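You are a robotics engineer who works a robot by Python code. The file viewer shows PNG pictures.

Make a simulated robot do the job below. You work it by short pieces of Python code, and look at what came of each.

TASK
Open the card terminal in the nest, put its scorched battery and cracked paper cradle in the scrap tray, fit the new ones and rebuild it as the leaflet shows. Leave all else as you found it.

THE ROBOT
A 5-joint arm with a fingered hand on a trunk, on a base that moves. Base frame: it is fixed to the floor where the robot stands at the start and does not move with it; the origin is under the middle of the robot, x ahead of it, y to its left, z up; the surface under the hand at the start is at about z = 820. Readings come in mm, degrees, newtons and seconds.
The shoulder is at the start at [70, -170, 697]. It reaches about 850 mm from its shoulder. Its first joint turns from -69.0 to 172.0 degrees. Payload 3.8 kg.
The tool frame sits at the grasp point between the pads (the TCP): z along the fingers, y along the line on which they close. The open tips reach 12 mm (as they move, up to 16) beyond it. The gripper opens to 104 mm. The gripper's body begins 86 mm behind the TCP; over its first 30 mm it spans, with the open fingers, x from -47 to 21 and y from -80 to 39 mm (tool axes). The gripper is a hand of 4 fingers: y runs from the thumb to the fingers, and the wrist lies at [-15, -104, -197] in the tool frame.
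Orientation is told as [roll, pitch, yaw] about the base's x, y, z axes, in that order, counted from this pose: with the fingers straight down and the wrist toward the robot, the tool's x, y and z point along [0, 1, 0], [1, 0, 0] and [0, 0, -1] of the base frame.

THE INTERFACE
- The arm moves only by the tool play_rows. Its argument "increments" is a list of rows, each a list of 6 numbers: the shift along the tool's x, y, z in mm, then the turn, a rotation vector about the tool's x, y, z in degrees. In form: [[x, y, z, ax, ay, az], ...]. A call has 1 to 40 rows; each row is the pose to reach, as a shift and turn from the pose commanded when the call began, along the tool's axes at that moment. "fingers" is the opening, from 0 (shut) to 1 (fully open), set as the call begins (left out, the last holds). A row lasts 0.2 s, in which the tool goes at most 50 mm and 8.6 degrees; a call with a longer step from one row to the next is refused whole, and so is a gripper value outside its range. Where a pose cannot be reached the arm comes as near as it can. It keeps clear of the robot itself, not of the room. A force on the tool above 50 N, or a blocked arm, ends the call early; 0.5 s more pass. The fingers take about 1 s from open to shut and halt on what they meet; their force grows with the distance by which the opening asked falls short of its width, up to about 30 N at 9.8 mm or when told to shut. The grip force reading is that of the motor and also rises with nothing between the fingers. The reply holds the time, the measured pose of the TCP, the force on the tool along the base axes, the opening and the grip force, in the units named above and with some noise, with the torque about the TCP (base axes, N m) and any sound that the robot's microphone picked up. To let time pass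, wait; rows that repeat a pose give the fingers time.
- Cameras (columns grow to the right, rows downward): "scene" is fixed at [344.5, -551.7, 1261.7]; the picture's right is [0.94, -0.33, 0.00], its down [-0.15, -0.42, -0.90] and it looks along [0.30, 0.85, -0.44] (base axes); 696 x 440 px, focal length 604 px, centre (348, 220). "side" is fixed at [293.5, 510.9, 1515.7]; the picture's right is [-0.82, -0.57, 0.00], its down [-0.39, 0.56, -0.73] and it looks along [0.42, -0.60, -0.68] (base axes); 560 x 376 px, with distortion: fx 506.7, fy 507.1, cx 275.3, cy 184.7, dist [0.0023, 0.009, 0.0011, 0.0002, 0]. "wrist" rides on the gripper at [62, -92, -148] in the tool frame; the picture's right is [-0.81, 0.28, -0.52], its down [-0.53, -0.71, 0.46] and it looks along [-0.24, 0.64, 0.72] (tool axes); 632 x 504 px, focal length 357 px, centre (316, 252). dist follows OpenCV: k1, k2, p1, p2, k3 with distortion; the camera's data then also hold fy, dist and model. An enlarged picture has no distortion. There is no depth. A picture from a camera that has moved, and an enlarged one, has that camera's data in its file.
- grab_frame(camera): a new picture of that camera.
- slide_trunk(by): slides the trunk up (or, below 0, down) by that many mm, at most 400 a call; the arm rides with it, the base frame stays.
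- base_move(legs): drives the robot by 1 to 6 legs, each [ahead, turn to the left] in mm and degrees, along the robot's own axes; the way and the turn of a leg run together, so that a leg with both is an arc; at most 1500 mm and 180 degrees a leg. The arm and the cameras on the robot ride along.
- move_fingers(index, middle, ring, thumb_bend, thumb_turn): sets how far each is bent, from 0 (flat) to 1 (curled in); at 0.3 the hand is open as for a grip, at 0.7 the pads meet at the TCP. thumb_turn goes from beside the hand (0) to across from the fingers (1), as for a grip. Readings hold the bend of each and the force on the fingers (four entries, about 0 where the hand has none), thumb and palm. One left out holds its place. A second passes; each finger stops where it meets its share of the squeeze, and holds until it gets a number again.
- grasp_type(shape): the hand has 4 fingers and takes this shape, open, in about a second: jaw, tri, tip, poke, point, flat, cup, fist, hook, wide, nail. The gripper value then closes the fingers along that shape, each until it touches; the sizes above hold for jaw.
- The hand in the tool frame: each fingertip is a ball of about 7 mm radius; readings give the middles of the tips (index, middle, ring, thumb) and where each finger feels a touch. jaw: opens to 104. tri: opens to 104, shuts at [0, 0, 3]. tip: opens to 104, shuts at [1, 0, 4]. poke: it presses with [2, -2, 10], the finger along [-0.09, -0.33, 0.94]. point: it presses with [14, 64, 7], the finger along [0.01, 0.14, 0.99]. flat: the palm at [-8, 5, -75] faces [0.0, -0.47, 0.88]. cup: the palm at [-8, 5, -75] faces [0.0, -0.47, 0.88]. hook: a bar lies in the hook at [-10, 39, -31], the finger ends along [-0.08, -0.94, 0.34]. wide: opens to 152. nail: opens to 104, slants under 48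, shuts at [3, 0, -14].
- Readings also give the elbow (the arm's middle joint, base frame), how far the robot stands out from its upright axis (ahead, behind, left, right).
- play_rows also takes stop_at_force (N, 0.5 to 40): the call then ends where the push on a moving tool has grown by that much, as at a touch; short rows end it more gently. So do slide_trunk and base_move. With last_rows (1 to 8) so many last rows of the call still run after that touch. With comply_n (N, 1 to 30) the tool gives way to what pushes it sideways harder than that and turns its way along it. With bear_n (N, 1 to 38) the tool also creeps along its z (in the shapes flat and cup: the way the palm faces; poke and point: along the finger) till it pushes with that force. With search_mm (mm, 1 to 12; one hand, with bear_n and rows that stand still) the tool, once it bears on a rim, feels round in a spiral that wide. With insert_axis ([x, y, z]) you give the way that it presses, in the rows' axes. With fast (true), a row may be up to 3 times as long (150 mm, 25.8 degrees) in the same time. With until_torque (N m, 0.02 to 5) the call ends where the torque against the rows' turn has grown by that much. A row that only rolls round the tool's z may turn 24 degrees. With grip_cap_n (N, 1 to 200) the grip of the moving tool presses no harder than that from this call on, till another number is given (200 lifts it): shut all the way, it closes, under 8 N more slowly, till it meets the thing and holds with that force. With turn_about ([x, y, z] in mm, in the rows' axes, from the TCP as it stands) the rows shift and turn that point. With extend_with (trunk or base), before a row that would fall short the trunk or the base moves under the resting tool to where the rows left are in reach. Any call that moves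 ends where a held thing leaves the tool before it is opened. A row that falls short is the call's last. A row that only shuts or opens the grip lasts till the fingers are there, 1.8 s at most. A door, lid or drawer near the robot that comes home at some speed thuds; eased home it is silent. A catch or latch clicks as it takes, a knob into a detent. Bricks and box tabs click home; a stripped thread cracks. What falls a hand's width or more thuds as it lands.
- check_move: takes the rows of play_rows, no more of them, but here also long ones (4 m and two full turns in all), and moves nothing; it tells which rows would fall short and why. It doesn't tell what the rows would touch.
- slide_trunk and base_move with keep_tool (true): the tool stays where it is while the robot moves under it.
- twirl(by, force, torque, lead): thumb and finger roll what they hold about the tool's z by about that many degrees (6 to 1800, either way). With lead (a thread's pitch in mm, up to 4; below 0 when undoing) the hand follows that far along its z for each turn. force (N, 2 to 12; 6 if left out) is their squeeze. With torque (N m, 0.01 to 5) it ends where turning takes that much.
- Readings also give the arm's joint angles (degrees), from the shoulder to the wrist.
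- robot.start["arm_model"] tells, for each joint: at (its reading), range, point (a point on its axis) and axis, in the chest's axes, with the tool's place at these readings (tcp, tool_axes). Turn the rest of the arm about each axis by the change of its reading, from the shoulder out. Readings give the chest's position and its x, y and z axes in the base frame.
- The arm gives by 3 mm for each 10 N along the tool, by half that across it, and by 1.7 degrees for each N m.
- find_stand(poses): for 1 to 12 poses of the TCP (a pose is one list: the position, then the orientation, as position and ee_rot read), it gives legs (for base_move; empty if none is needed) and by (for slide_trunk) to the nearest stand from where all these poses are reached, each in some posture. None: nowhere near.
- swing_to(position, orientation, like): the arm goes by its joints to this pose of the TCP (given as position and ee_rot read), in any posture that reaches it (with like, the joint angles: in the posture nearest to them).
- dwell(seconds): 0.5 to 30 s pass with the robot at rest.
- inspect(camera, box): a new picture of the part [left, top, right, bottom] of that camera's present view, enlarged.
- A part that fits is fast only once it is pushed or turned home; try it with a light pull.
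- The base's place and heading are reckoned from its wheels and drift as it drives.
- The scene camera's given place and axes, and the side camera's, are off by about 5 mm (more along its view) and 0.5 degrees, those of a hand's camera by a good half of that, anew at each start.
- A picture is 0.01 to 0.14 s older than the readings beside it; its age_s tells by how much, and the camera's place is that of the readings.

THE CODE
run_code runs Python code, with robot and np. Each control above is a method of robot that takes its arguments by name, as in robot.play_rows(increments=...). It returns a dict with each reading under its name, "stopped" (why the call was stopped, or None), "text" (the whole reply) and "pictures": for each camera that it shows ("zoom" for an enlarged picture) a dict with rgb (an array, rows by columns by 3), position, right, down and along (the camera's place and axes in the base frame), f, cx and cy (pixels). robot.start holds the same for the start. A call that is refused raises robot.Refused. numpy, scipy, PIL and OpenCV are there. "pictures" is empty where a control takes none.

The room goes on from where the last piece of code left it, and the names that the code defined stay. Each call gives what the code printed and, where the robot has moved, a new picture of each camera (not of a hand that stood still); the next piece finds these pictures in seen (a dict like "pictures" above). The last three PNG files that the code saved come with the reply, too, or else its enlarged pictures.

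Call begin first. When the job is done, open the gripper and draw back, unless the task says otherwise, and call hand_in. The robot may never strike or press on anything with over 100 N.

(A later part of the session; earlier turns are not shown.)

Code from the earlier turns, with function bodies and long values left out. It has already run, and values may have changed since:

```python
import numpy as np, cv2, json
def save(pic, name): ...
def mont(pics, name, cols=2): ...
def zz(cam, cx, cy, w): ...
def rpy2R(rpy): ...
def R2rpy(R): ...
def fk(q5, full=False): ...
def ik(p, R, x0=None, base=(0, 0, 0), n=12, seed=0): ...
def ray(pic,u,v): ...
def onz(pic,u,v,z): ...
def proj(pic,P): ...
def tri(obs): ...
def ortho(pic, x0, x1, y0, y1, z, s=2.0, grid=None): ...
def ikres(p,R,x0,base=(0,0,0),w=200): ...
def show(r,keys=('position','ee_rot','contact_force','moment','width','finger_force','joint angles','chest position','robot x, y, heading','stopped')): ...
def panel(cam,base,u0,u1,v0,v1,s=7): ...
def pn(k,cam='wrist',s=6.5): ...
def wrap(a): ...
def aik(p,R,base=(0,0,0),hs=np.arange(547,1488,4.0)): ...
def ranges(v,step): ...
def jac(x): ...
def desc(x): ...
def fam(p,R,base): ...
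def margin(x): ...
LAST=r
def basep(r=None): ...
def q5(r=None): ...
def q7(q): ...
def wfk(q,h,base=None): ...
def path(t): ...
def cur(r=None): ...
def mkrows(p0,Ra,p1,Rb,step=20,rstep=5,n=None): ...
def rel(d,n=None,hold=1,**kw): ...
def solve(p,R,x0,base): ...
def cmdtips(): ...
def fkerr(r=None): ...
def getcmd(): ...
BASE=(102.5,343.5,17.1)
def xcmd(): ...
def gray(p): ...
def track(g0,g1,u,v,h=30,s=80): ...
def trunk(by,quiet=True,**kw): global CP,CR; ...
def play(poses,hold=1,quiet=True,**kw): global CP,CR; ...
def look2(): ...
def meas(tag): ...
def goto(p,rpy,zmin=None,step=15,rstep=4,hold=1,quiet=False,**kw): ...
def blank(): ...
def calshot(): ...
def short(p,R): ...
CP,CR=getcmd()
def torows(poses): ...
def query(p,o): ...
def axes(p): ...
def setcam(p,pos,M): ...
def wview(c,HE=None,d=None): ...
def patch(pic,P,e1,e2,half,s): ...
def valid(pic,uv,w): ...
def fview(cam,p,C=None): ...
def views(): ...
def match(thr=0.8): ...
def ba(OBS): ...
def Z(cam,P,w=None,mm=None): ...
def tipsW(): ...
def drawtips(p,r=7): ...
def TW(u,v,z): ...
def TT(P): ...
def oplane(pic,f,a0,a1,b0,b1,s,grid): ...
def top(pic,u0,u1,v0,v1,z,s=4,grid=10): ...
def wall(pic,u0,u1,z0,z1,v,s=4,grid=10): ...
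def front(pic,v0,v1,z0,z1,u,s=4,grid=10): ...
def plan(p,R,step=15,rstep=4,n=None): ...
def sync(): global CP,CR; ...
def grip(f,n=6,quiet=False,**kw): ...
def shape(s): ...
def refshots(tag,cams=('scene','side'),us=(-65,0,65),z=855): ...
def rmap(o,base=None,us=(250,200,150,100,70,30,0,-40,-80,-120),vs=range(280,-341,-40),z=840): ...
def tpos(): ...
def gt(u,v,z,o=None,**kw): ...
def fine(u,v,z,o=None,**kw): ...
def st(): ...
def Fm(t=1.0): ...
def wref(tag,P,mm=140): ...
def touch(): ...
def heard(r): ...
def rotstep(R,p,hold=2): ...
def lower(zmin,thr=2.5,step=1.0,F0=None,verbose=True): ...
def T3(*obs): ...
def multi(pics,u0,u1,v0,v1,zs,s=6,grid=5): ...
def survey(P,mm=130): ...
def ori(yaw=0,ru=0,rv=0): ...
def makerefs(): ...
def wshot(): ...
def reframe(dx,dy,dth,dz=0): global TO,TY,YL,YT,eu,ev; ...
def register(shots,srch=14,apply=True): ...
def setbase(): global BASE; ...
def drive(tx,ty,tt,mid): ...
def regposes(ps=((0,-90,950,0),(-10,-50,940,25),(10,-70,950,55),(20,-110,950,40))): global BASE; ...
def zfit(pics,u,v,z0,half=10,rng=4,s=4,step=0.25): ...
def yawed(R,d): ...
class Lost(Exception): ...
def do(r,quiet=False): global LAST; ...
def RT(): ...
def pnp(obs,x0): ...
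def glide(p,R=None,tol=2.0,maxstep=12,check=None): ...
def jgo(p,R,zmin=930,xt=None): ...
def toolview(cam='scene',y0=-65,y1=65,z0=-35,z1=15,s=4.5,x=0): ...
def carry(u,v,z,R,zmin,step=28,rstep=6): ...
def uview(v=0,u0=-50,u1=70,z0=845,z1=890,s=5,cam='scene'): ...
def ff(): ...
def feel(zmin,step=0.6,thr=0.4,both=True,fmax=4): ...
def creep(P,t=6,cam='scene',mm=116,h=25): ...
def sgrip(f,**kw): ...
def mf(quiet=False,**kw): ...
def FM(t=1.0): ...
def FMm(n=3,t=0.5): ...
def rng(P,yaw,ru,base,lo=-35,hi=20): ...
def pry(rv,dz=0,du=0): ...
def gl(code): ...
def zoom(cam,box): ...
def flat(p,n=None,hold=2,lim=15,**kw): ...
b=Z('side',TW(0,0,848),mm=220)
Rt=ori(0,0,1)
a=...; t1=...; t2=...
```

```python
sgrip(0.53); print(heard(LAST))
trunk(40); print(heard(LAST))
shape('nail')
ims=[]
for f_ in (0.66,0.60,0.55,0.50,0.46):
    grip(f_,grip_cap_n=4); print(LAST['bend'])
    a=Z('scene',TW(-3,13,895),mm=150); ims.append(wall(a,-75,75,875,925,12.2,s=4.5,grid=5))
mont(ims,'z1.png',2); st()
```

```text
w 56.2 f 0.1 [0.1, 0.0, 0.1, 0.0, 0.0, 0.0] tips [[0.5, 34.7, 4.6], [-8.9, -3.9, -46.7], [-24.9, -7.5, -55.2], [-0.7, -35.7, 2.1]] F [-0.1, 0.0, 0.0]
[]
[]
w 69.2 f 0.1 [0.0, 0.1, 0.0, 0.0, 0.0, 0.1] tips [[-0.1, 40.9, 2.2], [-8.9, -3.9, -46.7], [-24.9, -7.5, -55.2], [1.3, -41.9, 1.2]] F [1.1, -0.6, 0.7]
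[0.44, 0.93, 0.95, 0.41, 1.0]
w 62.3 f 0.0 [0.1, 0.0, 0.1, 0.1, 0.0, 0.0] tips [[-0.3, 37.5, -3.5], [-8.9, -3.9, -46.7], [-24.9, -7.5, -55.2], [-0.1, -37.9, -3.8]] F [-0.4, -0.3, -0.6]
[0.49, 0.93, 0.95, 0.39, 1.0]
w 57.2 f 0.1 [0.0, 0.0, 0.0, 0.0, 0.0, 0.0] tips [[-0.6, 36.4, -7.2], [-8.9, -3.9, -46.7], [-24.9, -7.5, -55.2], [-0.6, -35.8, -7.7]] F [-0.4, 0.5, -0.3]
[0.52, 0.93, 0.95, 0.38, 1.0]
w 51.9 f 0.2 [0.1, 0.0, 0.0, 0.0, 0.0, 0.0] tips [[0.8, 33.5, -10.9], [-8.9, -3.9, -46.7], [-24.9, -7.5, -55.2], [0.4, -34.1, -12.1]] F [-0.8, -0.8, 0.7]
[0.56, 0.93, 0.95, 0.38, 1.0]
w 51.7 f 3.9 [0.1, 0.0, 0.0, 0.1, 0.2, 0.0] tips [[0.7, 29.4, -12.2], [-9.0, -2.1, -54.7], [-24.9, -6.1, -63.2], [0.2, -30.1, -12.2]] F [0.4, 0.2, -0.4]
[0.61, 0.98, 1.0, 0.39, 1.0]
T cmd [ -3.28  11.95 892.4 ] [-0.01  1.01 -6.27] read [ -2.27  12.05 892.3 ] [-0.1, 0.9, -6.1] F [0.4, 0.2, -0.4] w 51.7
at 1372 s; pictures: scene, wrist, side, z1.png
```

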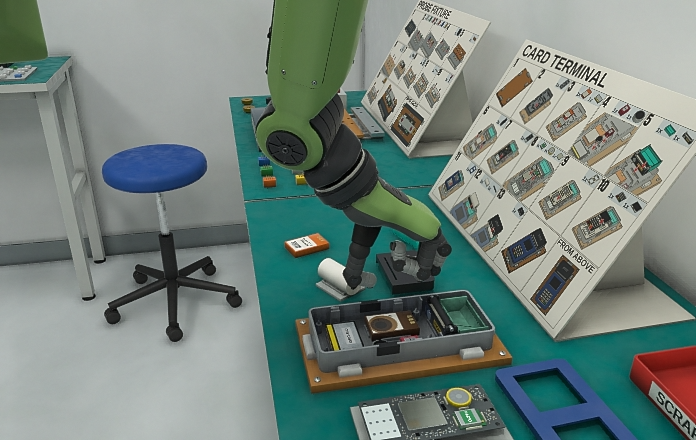

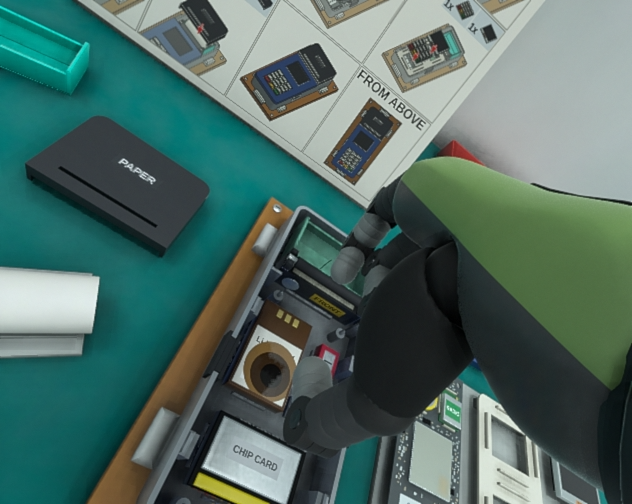

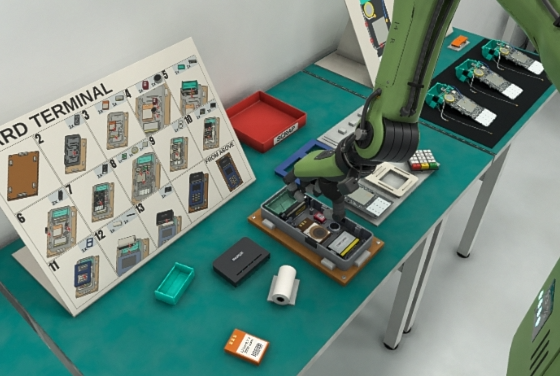

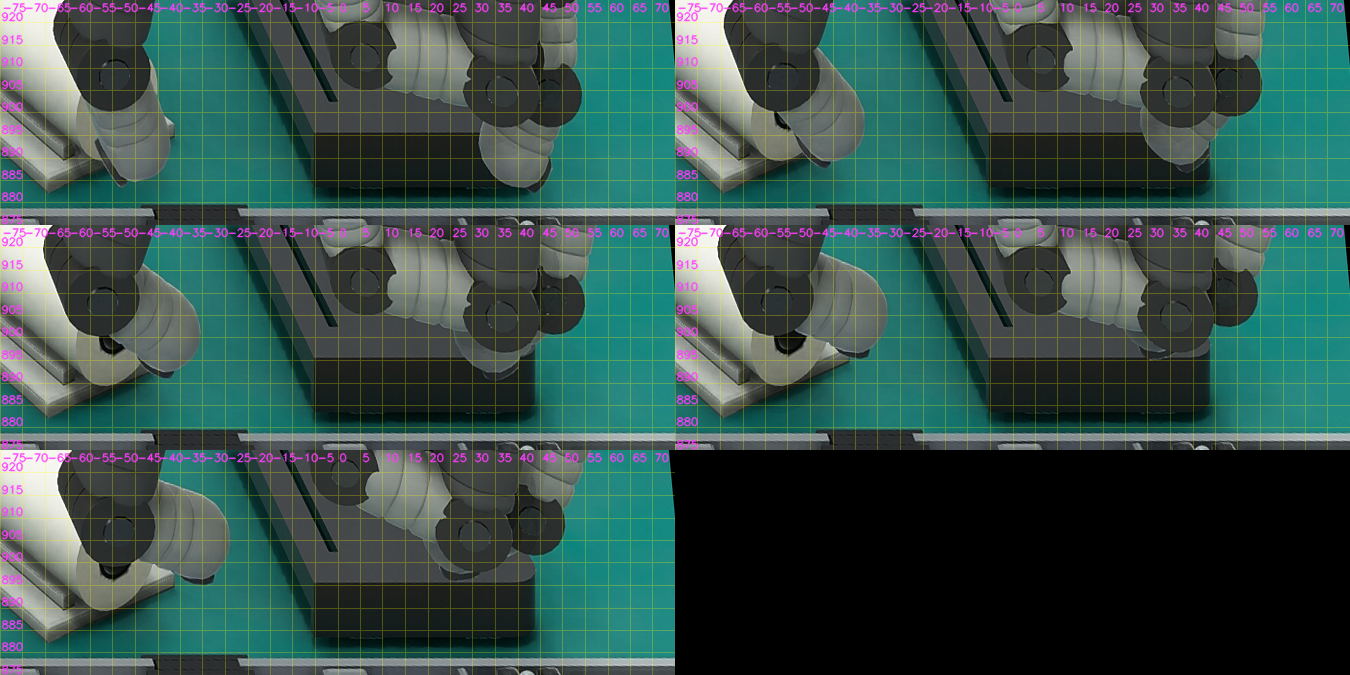

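```python
sgrip(0.62,grip_cap_n=200); sgrip(0.505)
mf(index=0.48)
def tipsavg(n=4):
    a_=[]
    for _ in range(n):
        a_.append(np.array(do(robot.play_rows(increments=[[0]*6]),True)['fingertips']))
    return np.mean(a_,0)
tp=tipsavg(); print(tp.round(1),LAST['bend'])
for rv in (-4,-6,-8,-10,-12): print(rv,fam(TW(-3,12.7,845),ori(0,0,rv),BASE))
a=Z('scene',TW(-3,13,895),mm=150); t1=wall(a,-75,75,875,925,12.2,s=7,grid=5)
a=Z('scene',TW(-5,13,846),mm=100); b=Z('side',TW(-5,13,846),mm=100)
t2=top(a,-55,45,-10,45,846.2,s=6,grid=5); t3=top(b,-55,45,-10,45,846.2,s=6,grid=5)
mont([t1],'z1.png',1); mont([t2,t3],'z2.png',2)
```

```text
w 64.4 f 0.0 [0.0, 0.1, 0.1, 0.1, 0.0, 0.0] tips [[-0.3, 39.2, -1.0], [-8.6, -4.4, -46.9], [-24.9, -7.5, -54.8], [0.2, -40.5, -2.0]] F [0.7, 1.0, -0.7]
w 53.2 f 0.0 [0.0, 0.0, 0.0, 0.1, 0.0, 0.1] tips [[0.2, 33.1, -9.2], [-8.6, -4.4, -46.9], [-25.3, -6.9, -55.9], [0.0, -33.8, -12.5]] F [0.5, -0.3, -0.2]
{'index': 0.48} [0.56, 0.93, 0.95, 0.38, 1.0] [[5.5, 27.8, 1.2], [-8.6, -4.4, -46.9], [-25.3, -6.9, -55.9], [0.0, -33.8, -12.5]] [0. 0. 0. 0.]
[[  6.   35.    3.6]
 [ -8.6  -4.4 -46.9]
 [-25.3  -6.9 -55.9]
 [  0.  -33.8 -12.5]] [0.48, 0.93, 0.95, 0.38, 1.0]
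-4 [ -57.51  124.47  130.87  -53.72  137.54 1203.03]
-6 [ -54.95  121.34  132.92  -55.82  134.01 1190.77]
-8 [ -52.3   117.93  134.86  -57.79  130.18 1178.8 ]
-10 [ -49.55  114.19  136.68  -59.63  125.98 1167.24]
-12 [ -46.67  110.03  138.37  -61.34  121.32 1156.28]
at 1378 s; pictures: scene, wrist, side, z1.png, z2.png
```

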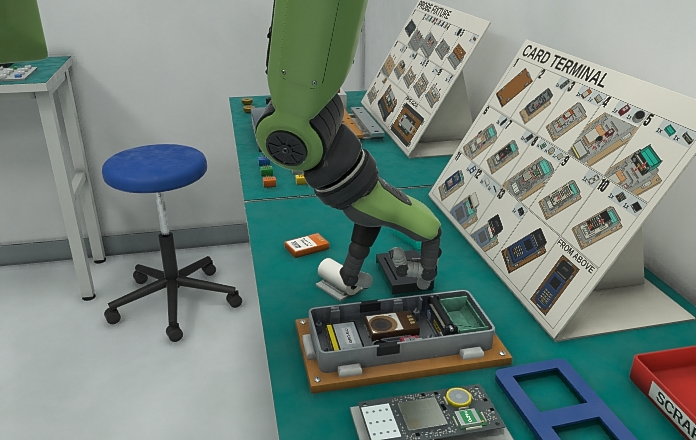

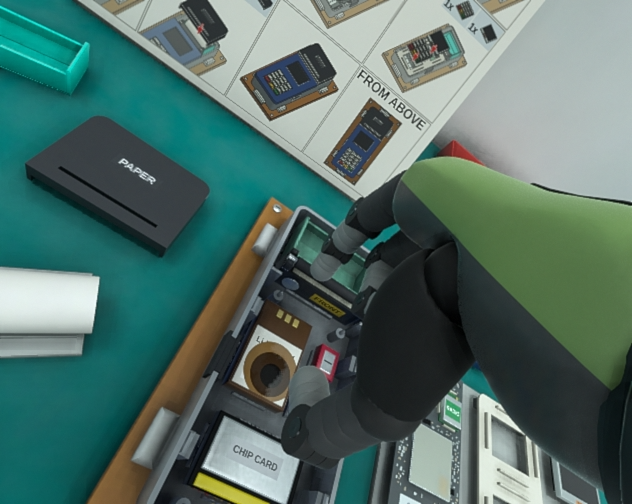

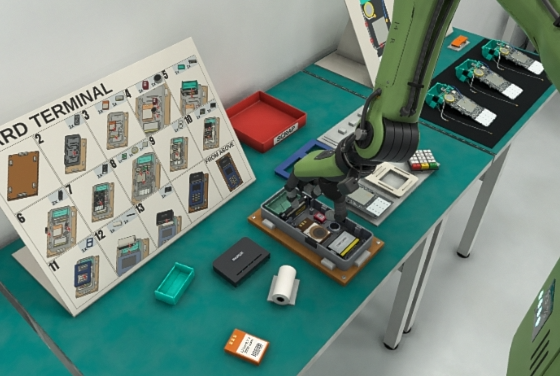

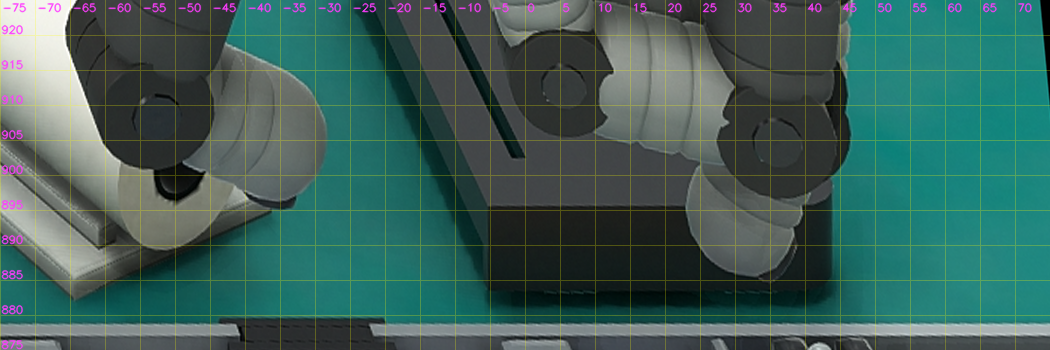

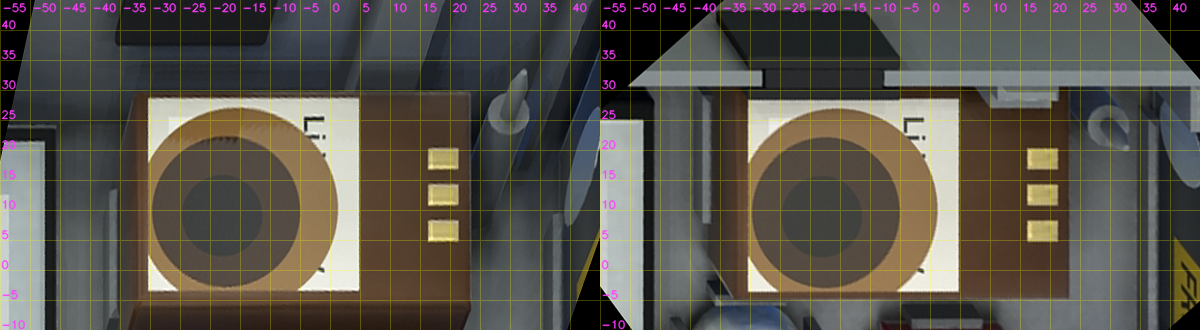

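```python
mf(index=0.495,quiet=True); tp=tipsavg(); print(tp.round(1))
Rm=ori(-5,0,-8)
def tipT(i,tp_,P_=None,R_=None):
    P_=CP if P_ is None else P_; R_=CR if R_ is None else R_
    return TT(P_+R_@np.array(tp_[i]))
def tcp_for(i,tp_,R_,u,v,z): return TT(TW(u,v,z)-R_@np.array(tp_[i]))
tgt=tcp_for(3,tp,Rm,-38.3,12.6,850.0); print(tgt, tipT(0,tp,TW(*tgt),Rm))
gt(tgt[0],tgt[1],880,Rm,zmin=872)
fine(tgt[0],tgt[1],tgt[2]+12,Rm,zmin=tgt[2]+10)
for dz in (8,5,3,2,1,0.4,-0.2):
    trunk(tgt[2]+dz-CP[2]); h_=heard(LAST); Fq=FM(0.5)[0]; f=ff(); print(round(CP[2],1),f,touch(),Fq,h_)
    if Fq[2]>1.0: break
a=Z('scene',TW(-8,13,852),mm=120); b=Z('side',TW(-8,13,852),mm=120)
t1=wall(a,-65,55,830,875,12.6,s=8,grid=5); mont([t1],'z1.png',1); mont([a,b],'z2.png',2)
```

```text
[[  5.8  33.6   4.5]
 [ -8.6  -4.4 -46.9]
 [-25.3  -6.9 -55.9]
 [  0.  -33.8 -12.5]]
[ -3.22   9.65 842.31] [ 31.06  12.5  842.58]
T cmd [ -3.04   9.64 854.26] [  0.7   -7.95 -11.32] read [ -2.61   9.69 853.4 ] [0.5, -8.0, -11.1] F [-0.1, -1.1, -0.2] w 55.7 
850.3 [0.  0.1 0.  0.1] - [ 0.44 -0.03  0.06] []
847.3 [0.  0.  0.1 0. ] - [ 0.14 -0.01 -0.08] []
845.3 [0.1 0.  0.1 0.1] - [-0.47 -0.51 -0.35] []
844.3 [0. 0. 0. 0.] - [-0.07 -0.24  0.11] []
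843.3 [0. 0. 0. 0.] - [ 0.26 -0.42  0.21] []
842.7 [0.1 0.  0.1 0. ] - [0.15 0.15 0.31] []
842.1 [0.  0.  0.  0.1] - [-0.23 -0.27 -0.35] []
at 1394 s; pictures: scene, wrist, side, z1.png, z2.png
```

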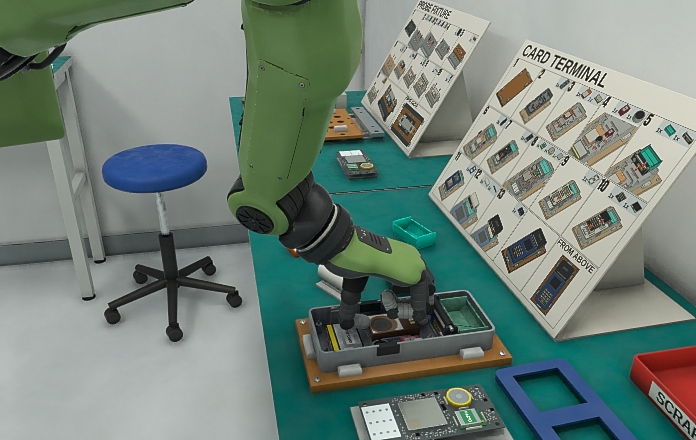

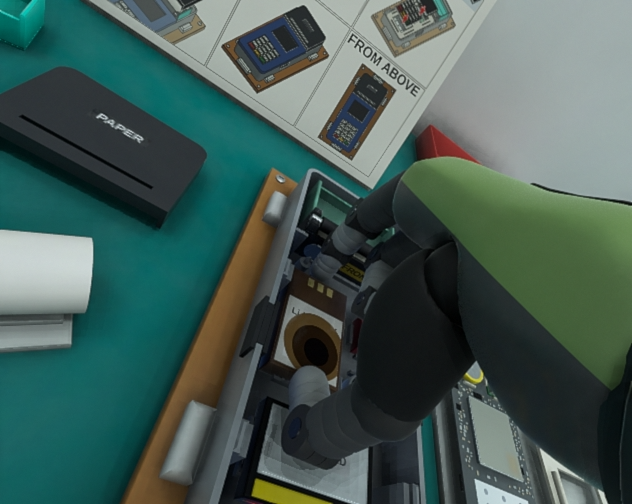

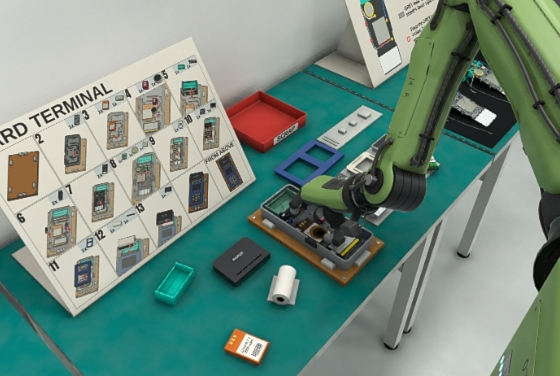

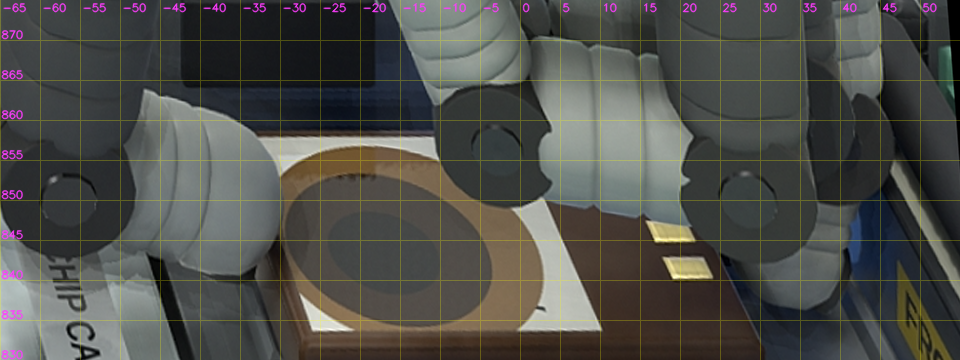

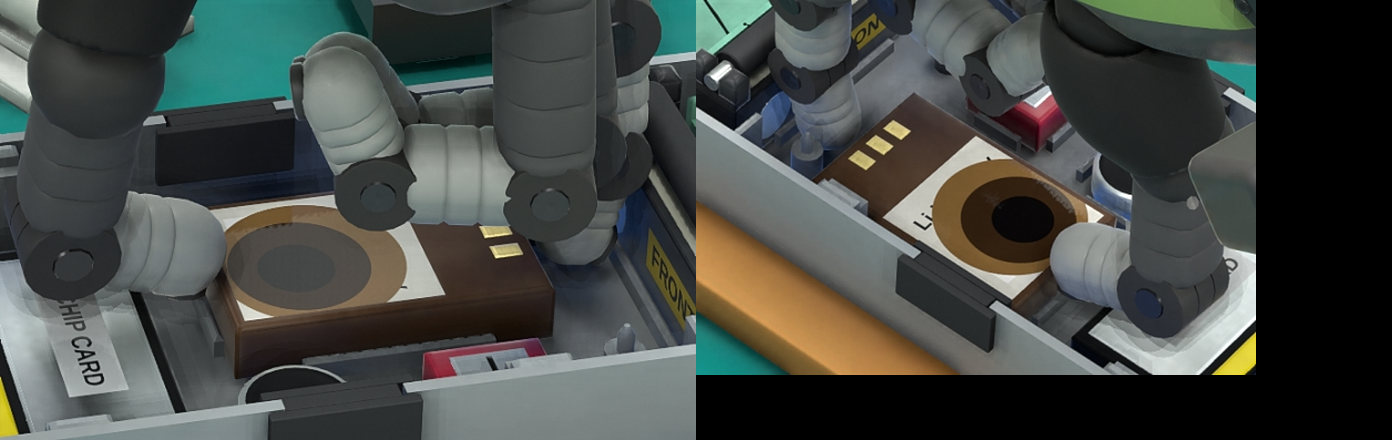

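```python
for i in range(3):
    trunk(-0.5); Fq=FM(0.5)[0]; f=ff(); print(round(CP[2],1),f,touch(),Fq)
    if max(f)>0.3 or Fq[2]>0.8: break
p_=TT(CP)
d=flat(TW(p_[0]+1.6,p_[1],p_[2])); print(d,ff(),touch(),heard(LAST))
do(robot.play_rows(increments=[[0]*6],grip_cap_n=4),True)
mf(index=0.58); print(FM(0.5)[0],ff(),touch(),LAST['fingertips'],heard(LAST))
a=Z('scene',TW(-8,13,852),mm=120); b=Z('side',TW(-8,13,852),mm=120)
t1=wall(a,-65,55,830,875,12.6,s=8,grid=5); mont([t1],'z1.png',1)
```

```text
841.6 [0.  0.  0.1 0.2] - [0.12 0.05 0.16]
841.1 [0.1 0.1 0.1 2.7]  [-, -, -, [-0.5, -40.4, -7.1]] [0.67 0.51 1.58]
0.19663152553698246 [1.  0.  0.1 0.1]  [[7.1, 46.5, -5.1], -, -, -] []
{'index': 0.58} [0.5, 0.93, 0.95, 0.38, 1.0] [[7.6, 31.6, 5.2], [-8.6, -4.4, -46.9], [-25.3, -6.9, -55.9], [0.0, -33.8, -12.5]] [0.9 0.  0.  0.8]
[-0.1  -0.14  1.4 ] [0.9 0.  0.  1.1]  [[6.2, 25.8, 6.8], -, -, [0.4, -33.6, -5.8]] [[7.6, 31.6, 5.2], [-8.6, -4.4, -46.9], [-25.3, -6.9, -55.9], [0.0, -33.8, -12.5]] []
at 1400 s; pictures: scene, wrist, side, z1.png
```

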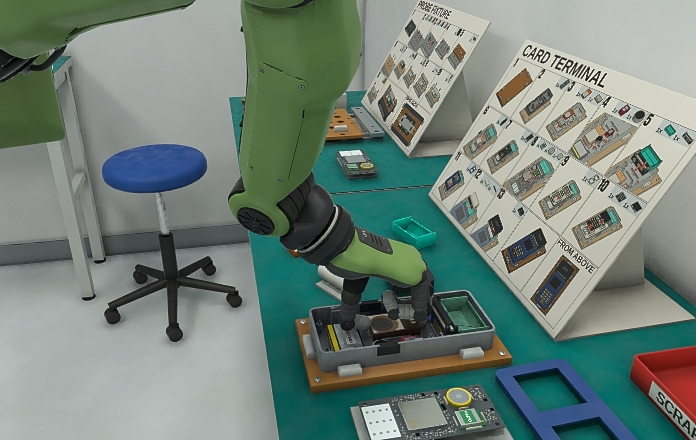

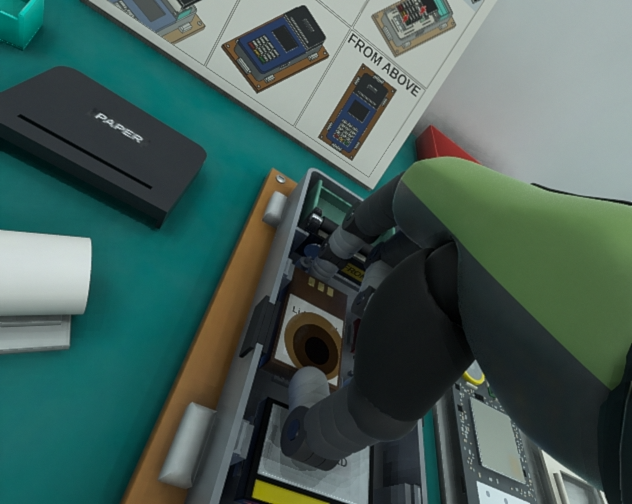

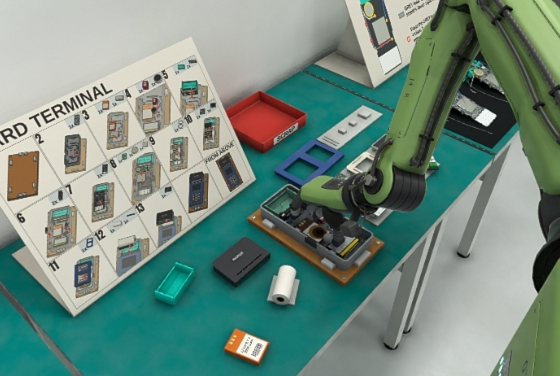

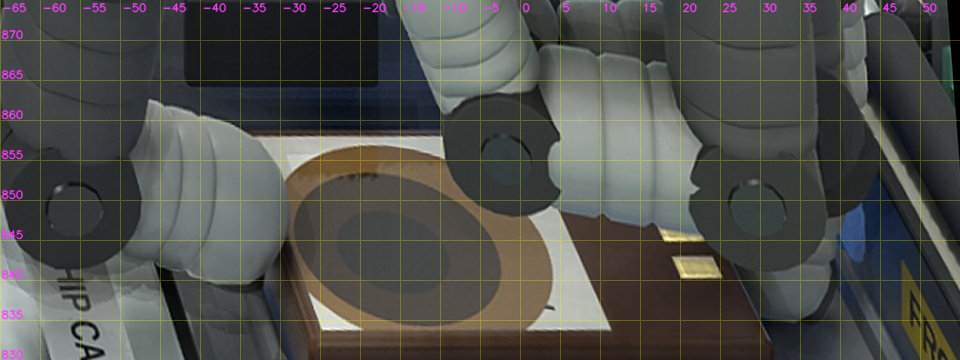

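```python
trunk(0.4)
do(robot.play_rows(increments=[[0]*6],grip_cap_n=16),True)
mf(index=0.60); print(FM(0.5)[0],ff(),touch(),LAST['fingertips'],heard(LAST))
BATSEAT=(TT(CP).copy(),CR.copy()); print(BATSEAT[0])
try:
    trunk(2); print(FM(0.5)[0],ff(),touch())
    trunk(2.5); print(FM(0.5)[0],ff(),touch())
    a=Z('scene',TW(-8,13,852),mm=120); t1=wall(a,-65,55,835,870,12.6,s=8,grid=5)
    for i in range(4): print(FM(1)[0],LAST['finger forces'],touch(),LAST['fingertips'][0])
    a=Z('scene',TW(-8,13,852),mm=120); t2=wall(a,-65,55,835,870,12.6,s=8,grid=5)
    mont([t1,t2],'z1.png',1)
except Lost as e: print('LOST',e)
```

```text
{'index': 0.6} [0.52, 0.93, 0.95, 0.38, 1.0] [[6.0, 29.7, 5.4], [-8.6, -4.4, -46.9], [-25.3, -6.9, -55.9], [0.0, -34.4, -10.6]] [4.2 0.  0.1 3.3]
[ 1.74 -0.34  2.84] [4.6 0.  0.  3.7]  [[5.8, 25.6, 4.9], -, -, [-0.3, -32.4, -6.2]] [[6.0, 29.7, 5.4], [-8.6, -4.4, -46.9], [-25.3, -6.9, -55.9], [0.0, -34.4, -10.6]] []
[ -1.44   9.64 841.51]
[0.88 0.21 0.1 ] [3.4 0.  0.  2.7]  [[5.8, 23.5, 3.4], -, -, [-2.5, -31.2, -4.3]]
[ 0.17  0.09 -0.32] [3.4 0.  0.1 2.9]  [[5.9, 24.1, 4.1], -, -, [-2.8, -31.6, -2.5]]
[ 0.56 -0.06 -0.54] [3.4, 0.0, 0.0, 0.0, 3.1, 0.0]  [[5.6, 24.2, 4.5], -, -, [-2.8, -31.0, -3.3]] [6.3, 29.4, 5.7]
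[ 0.39  0.2  -0.35] [3.4, 0.0, 0.0, 0.1, 3.1, 0.1]  [[5.3, 24.5, 4.5], -, -, [-3.0, -30.8, -3.2]] [6.3, 29.4, 5.7]
[ 0.57  0.17 -0.26] [3.3, 0.1, 0.0, 0.0, 3.1, 0.0]  [[6.0, 23.5, 3.3], -, -, [-4.0, -31.2, -3.1]] [6.3, 29.4, 5.7]
[ 0.59 -0.2  -0.3 ] [3.4, 0.1, 0.1, 0.1, 3.0, 0.0]  [[6.6, 24.5, 4.4], -, -, [-3.9, -31.6, -2.6]] [6.3, 29.4, 5.7]
at 1408 s; pictures: scene, wrist, side, z1.png
```

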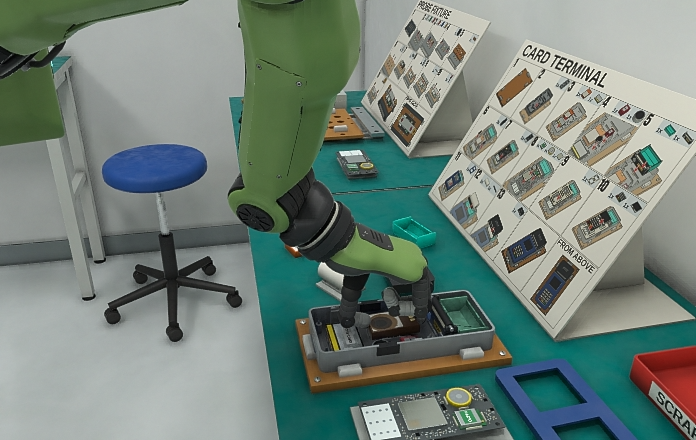

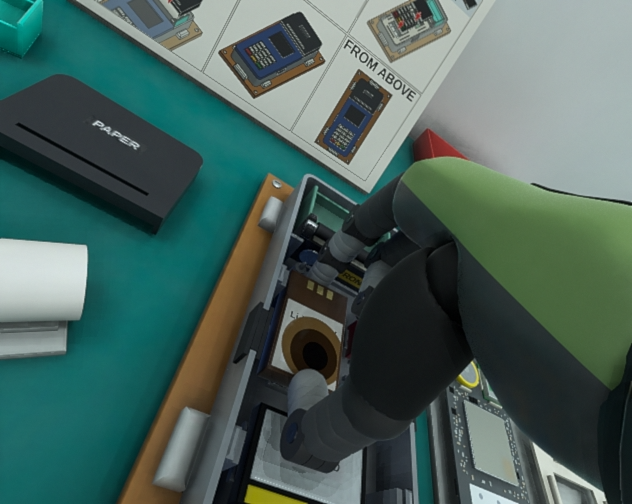

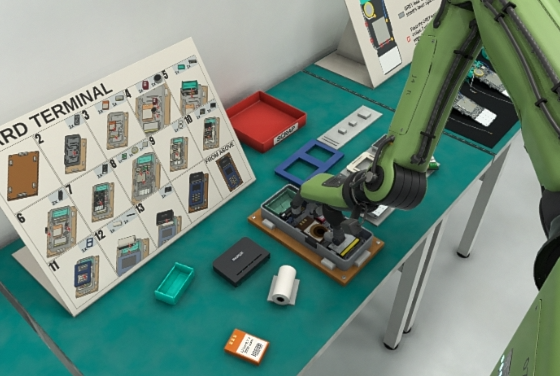

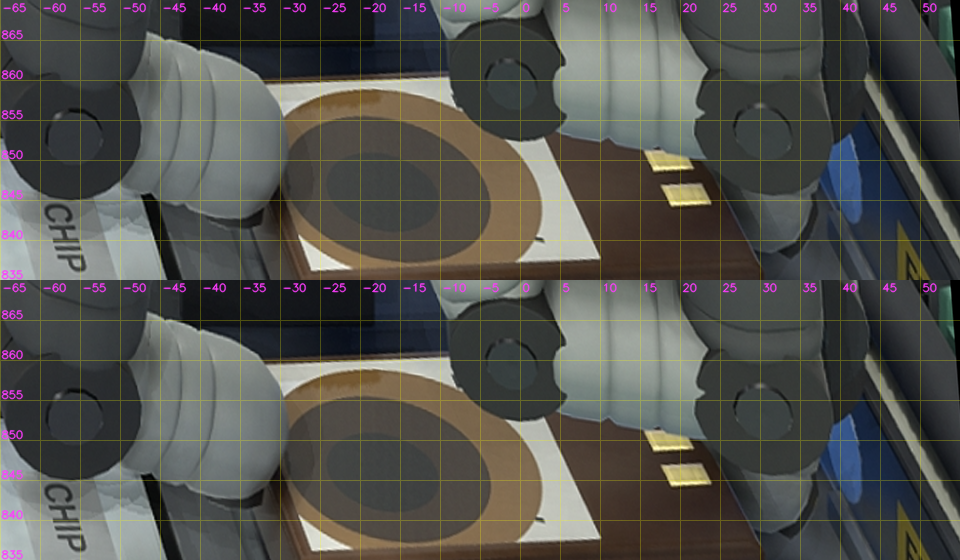

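```python
try:
    trunk(5); print(FM(0.5)[0],ff(),touch())
    trunk(10); print(FM(0.5)[0],ff(),touch())
    trunk(20); print(FM(0.5)[0],ff(),touch())
except Lost as e: print('LOST',e)
a=Z('side',TW(295,-180,840),mm=260)
t1=top(a,200,400,-290,-70,857,s=3,grid=20); t2=top(a,200,400,-290,-70,825,s=3,grid=20)
mont([t1,t2],'z1.png',2); mont([a],'z2.png',1)
for uu,vv in ((255,-150),(270,-180),(255,-210)):
    print(uu,vv,[(yw,rng(TW(uu,vv,835),yw,0,BASE,-40,20)) for yw in (-40,-20,0,20,45,70,90)])
```

```text
[ 0.35 -0.12 -0.59] [3.1 0.  0.1 3.5]  [[5.8, 24.3, 4.5], -, -, [-2.8, -31.3, -3.2]]
[ 0.06 -0.37 -0.05] [3.3 0.1 0.  3.5]  [[6.3, 24.1, 3.9], -, -, [-2.2, -31.4, -3.1]]
[-0.35  0.36 -0.42] [3.4 0.  0.  3.5]  [[5.3, 23.8, 4.3], -, -, [-2.8, -31.1, -3.0]]
255 -150 [(-40, None), (-20, (-33, -18, 16)), (0, (-22, 2, 25)), (20, None), (45, None), (70, None), (90, None)]
270 -180 [(-40, None), (-20, (-31, -17, 15)), (0, (-15, 2, 18)), (20, None), (45, None), (70, None), (90, None)]
255 -210 [(-40, None), (-20, (-31, -14, 18)), (0, (-17, 2, 20)), (20, None), (45, None), (70, None), (90, None)]
at 1412 s; pictures: scene, wrist, side, z1.png, z2.png
```

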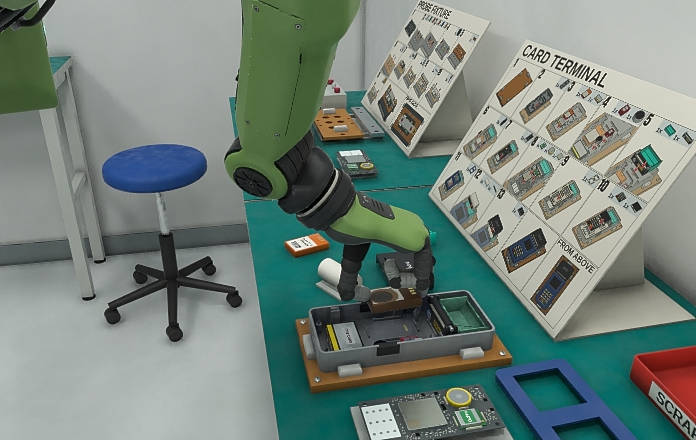

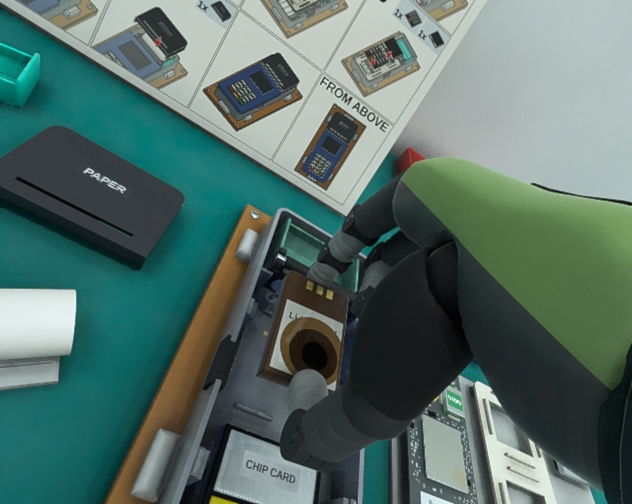

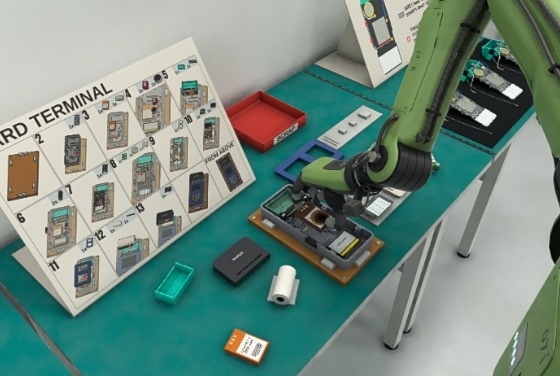

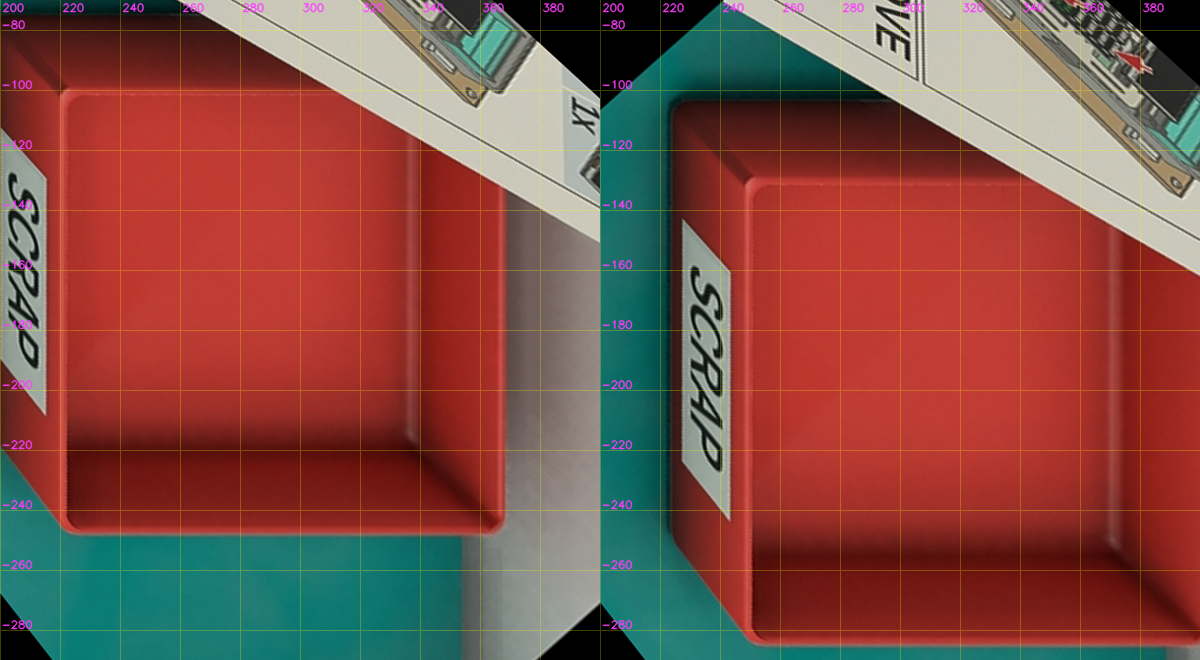

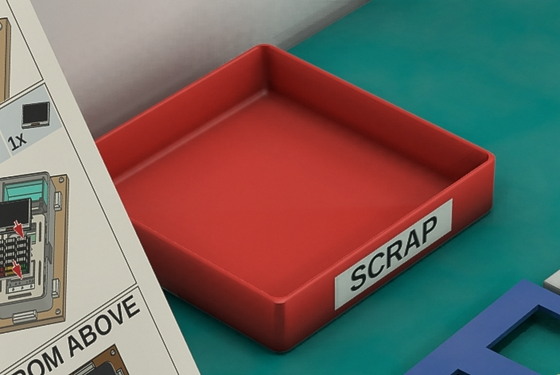

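```python
for uu,vv in ((290,-150),(297,-150),(297,-180),(297,-215),(285,-215)):
    print(uu,vv,[(yw,ru,rng(TW(uu,vv,832),yw,ru,BASE,-40,20)) for yw in (-10,-5,0,5) for ru in (0,)], [(ru,rng(TW(uu,vv,832),-5,ru,BASE,-40,20)) for ru in (-10,10)])
print(fam(TW(295,-150,832),Rm,BASE),fam(TW(295,-200,832),Rm,BASE))
```

```text
290 -150 [(-10, 0, (-23, -10, 14)), (-5, 0, (-18, -5, 14)), (0, 0, (-10, -2, 9)), (5, 0, None)] [(-10, (-27, -17, 11)), (10, None)]
297 -150 [(-10, 0, (-22, -10, 13)), (-5, 0, (-16, -5, 12)), (0, 0, None), (5, 0, None)] [(-10, (-26, -17, 10)), (10, None)]
297 -180 [(-10, 0, (-19, -9, 11)), (-5, 0, None), (0, 0, None), (5, 0, None)] [(-10, (-24, -15, 10)), (10, None)]
297 -215 [(-10, 0, None), (-5, 0, None), (0, 0, None), (5, 0, None)] [(-10, (-20, -13, 8)), (10, None)]
285 -215 [(-10, 0, (-16, -7, 10)), (-5, 0, None), (0, 0, None), (5, 0, None)] [(-10, (-22, -12, 11)), (10, None)]
[ -62.57  136.61   50.72   18.18  154.38 1035.6 ] None
at 1412 s; pictures: none, as the robot has not moved
```

```python
try:
    carry(120,-140,885,Rm,880,step=22)
    print(ff(),touch())
    carry(294,-152,880,Rm,876,step=22)
    print(ff(),touch()); st(); print(LAST['joint angles'],LAST['elbow'])
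except Lost as e: print('LOST',e)
a=Z('side',TW(280,-160,860),mm=260); b=Z('scene',TW(270,-150,860),mm=220)
mont([a,b],'z1.png',2)
```

```text
carried in 3.6 s  [[6.9, 23.7, 4.4], -, -, [-2.0, -31.9, -3.0]] 51.0
[3.3 0.  0.  3.4]  [[6.9, 23.7, 4.4], -, -, [-2.0, -31.9, -3.0]]
carried in 8.5 s  [[5.2, 23.3, 3.9], -, -, [-2.8, -30.7, -3.0]] 51.0
[3.3 0.  0.  3.3]  [[5.2, 23.3, 3.9], -, -, [-2.8, -30.7, -3.0]]
T cmd [ 294. -152.  880.] [  0.7   -7.97 -11.32] read [ 295.12 -151.96  881.8 ] [0.4, -7.9, -11.3] F [0.6, -0.1, -0.5] w 51.0 
[-62.8, 136.6, 0.0, 50.4, 0.0, 18.3, 154.2] [495.5, -106.5, 1168.4]
at 1424 s; pictures: scene, wrist, side, z1.png
```

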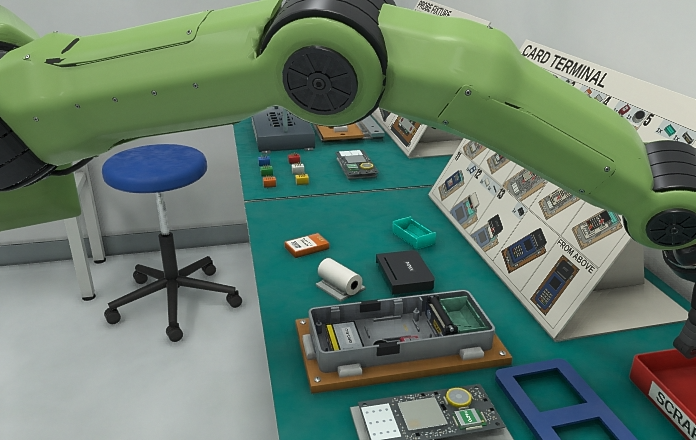

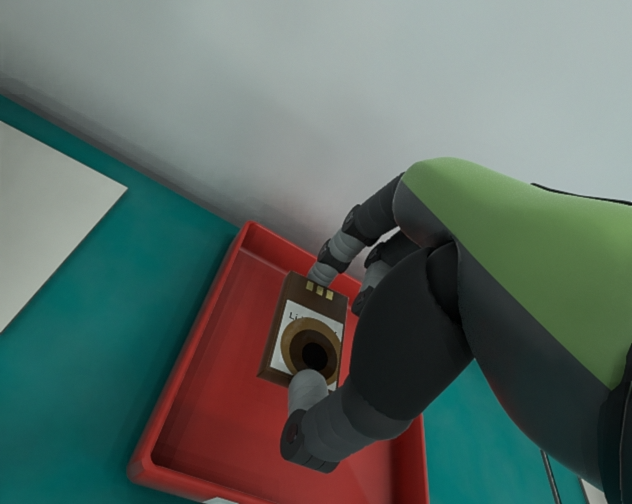

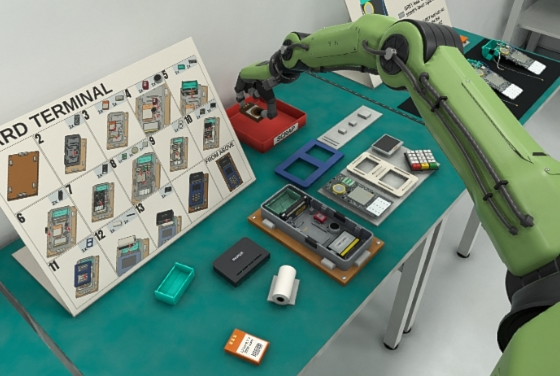

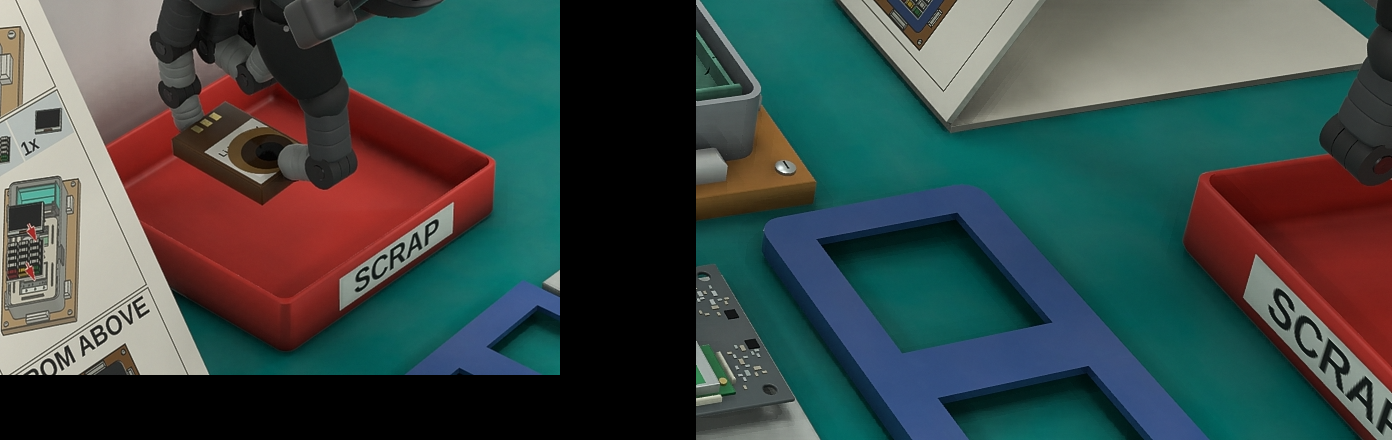

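```python
print(fam(TW(301,-146,832),Rm,BASE))
fine(301,-146,862,Rm,zmin=858)
F0=FMm(2)[0]
for z_ in (855,848,842,837,834.5,833,832,831,830,829):
    trunk(z_-CP[2]); Fq=FM(0.5)[0]-F0; print(round(CP[2],1),Fq.round(1),ff(),touch())
    if np.linalg.norm(Fq)>0.9: break
a=Z('side',TW(285,-150,840),mm=200)
mont([a],'z1.png',1)
```

```text
[ -63.15  137.62   48.63   19.84  155.46 1028.18]
T cmd [ 300.86 -145.98  861.98] [  0.72  -7.97 -11.33] read [ 301.63 -145.21  860.9 ] [0.5, -7.9, -11.3] F [0.7, -0.4, 0.0] w 51.0 
855.0 [0.4 0.2 0.3] [3.3 0.1 0.  3.2]  [[5.8, 23.4, 4.2], -, -, [-3.1, -31.3, -2.6]]
848.0 [ 0.1 -0.6  0.4] [3.3 0.  0.  3.3]  [[5.8, 22.9, 3.7], -, -, [-3.8, -31.2, -3.0]]
842.0 [0.  0.2 0.2] [3.3 0.  0.  3.3]  [[6.7, 23.5, 3.4], -, -, [-2.8, -31.1, -3.2]]
837.0 [0.4 0.1 0. ] [3.4 0.  0.1 3.2]  [[5.7, 22.6, 3.7], -, -, [-3.3, -31.3, -3.0]]
834.5 [-0.3 -0.   0.5] [3.2 0.  0.1 3.6]  [[5.5, 23.3, 3.6], -, -, [-2.7, -30.9, -2.6]]
833.0 [-0.  -0.4  2.6] [3.6 0.  0.  4.1]  [[6.7, 23.8, 4.3], -, -, [-3.0, -32.0, -2.5]]
at 1435 s; pictures: scene, wrist, side, z1.png
```

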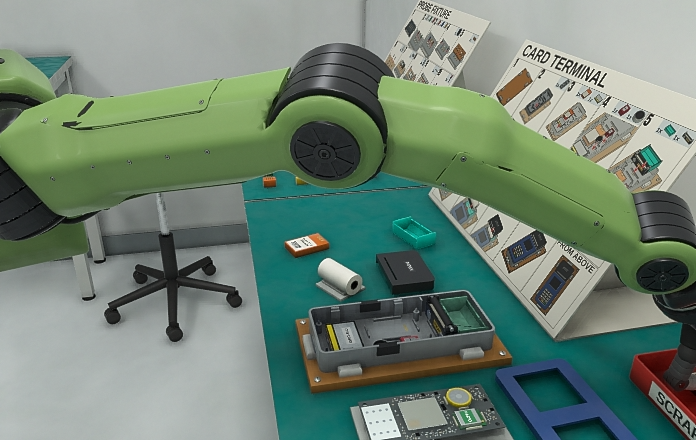

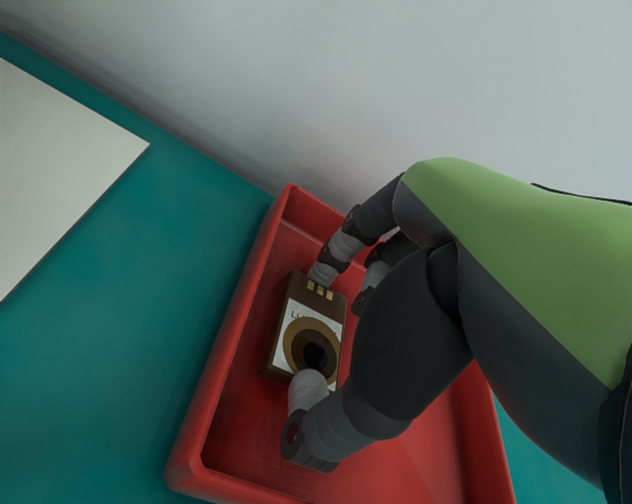

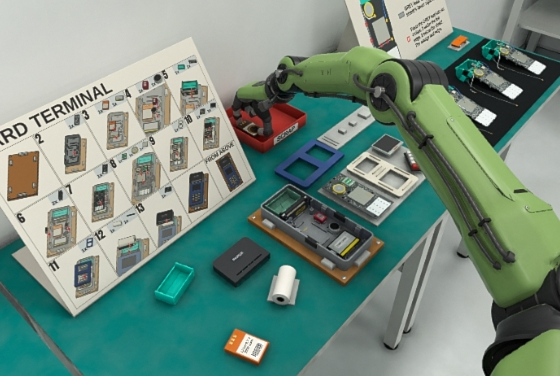

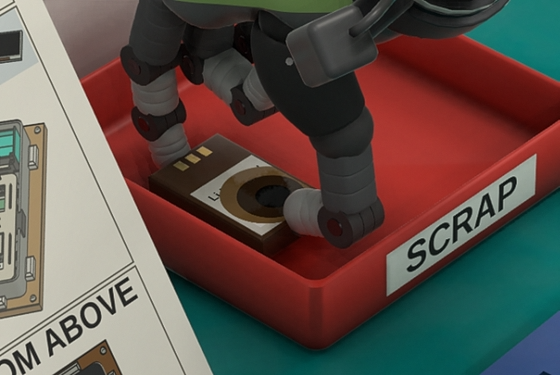

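```python
trunk(0.6)
try: mf(index=0.43)
except Lost as e: print(e)
trunk(3); print(ff()); trunk(70)
a=Z('side',TW(285,-150,840),mm=200)
gt(60,-95,935,ori(0),zmin=895)
w=Z('wrist',TW(70,0,848),mm=120); w2=Z('wrist',TW(0,10,838),mm=110)
b=Z('side',TW(70,0,850),mm=110)
mont([w,w2,b,a],'z1.png',2)
```

```text
{'index': 0.43} [0.43, 0.93, 0.95, 0.38, 1.0] [[5.5, 41.4, 4.3], [-8.6, -4.4, -46.9], [-25.3, -6.9, -55.9], [0.2, -35.9, -10.5]] [0. 0. 0. 0.]
[0.  0.  0.  0.1]
at 1452 s; pictures: scene, wrist, side, z1.png
```

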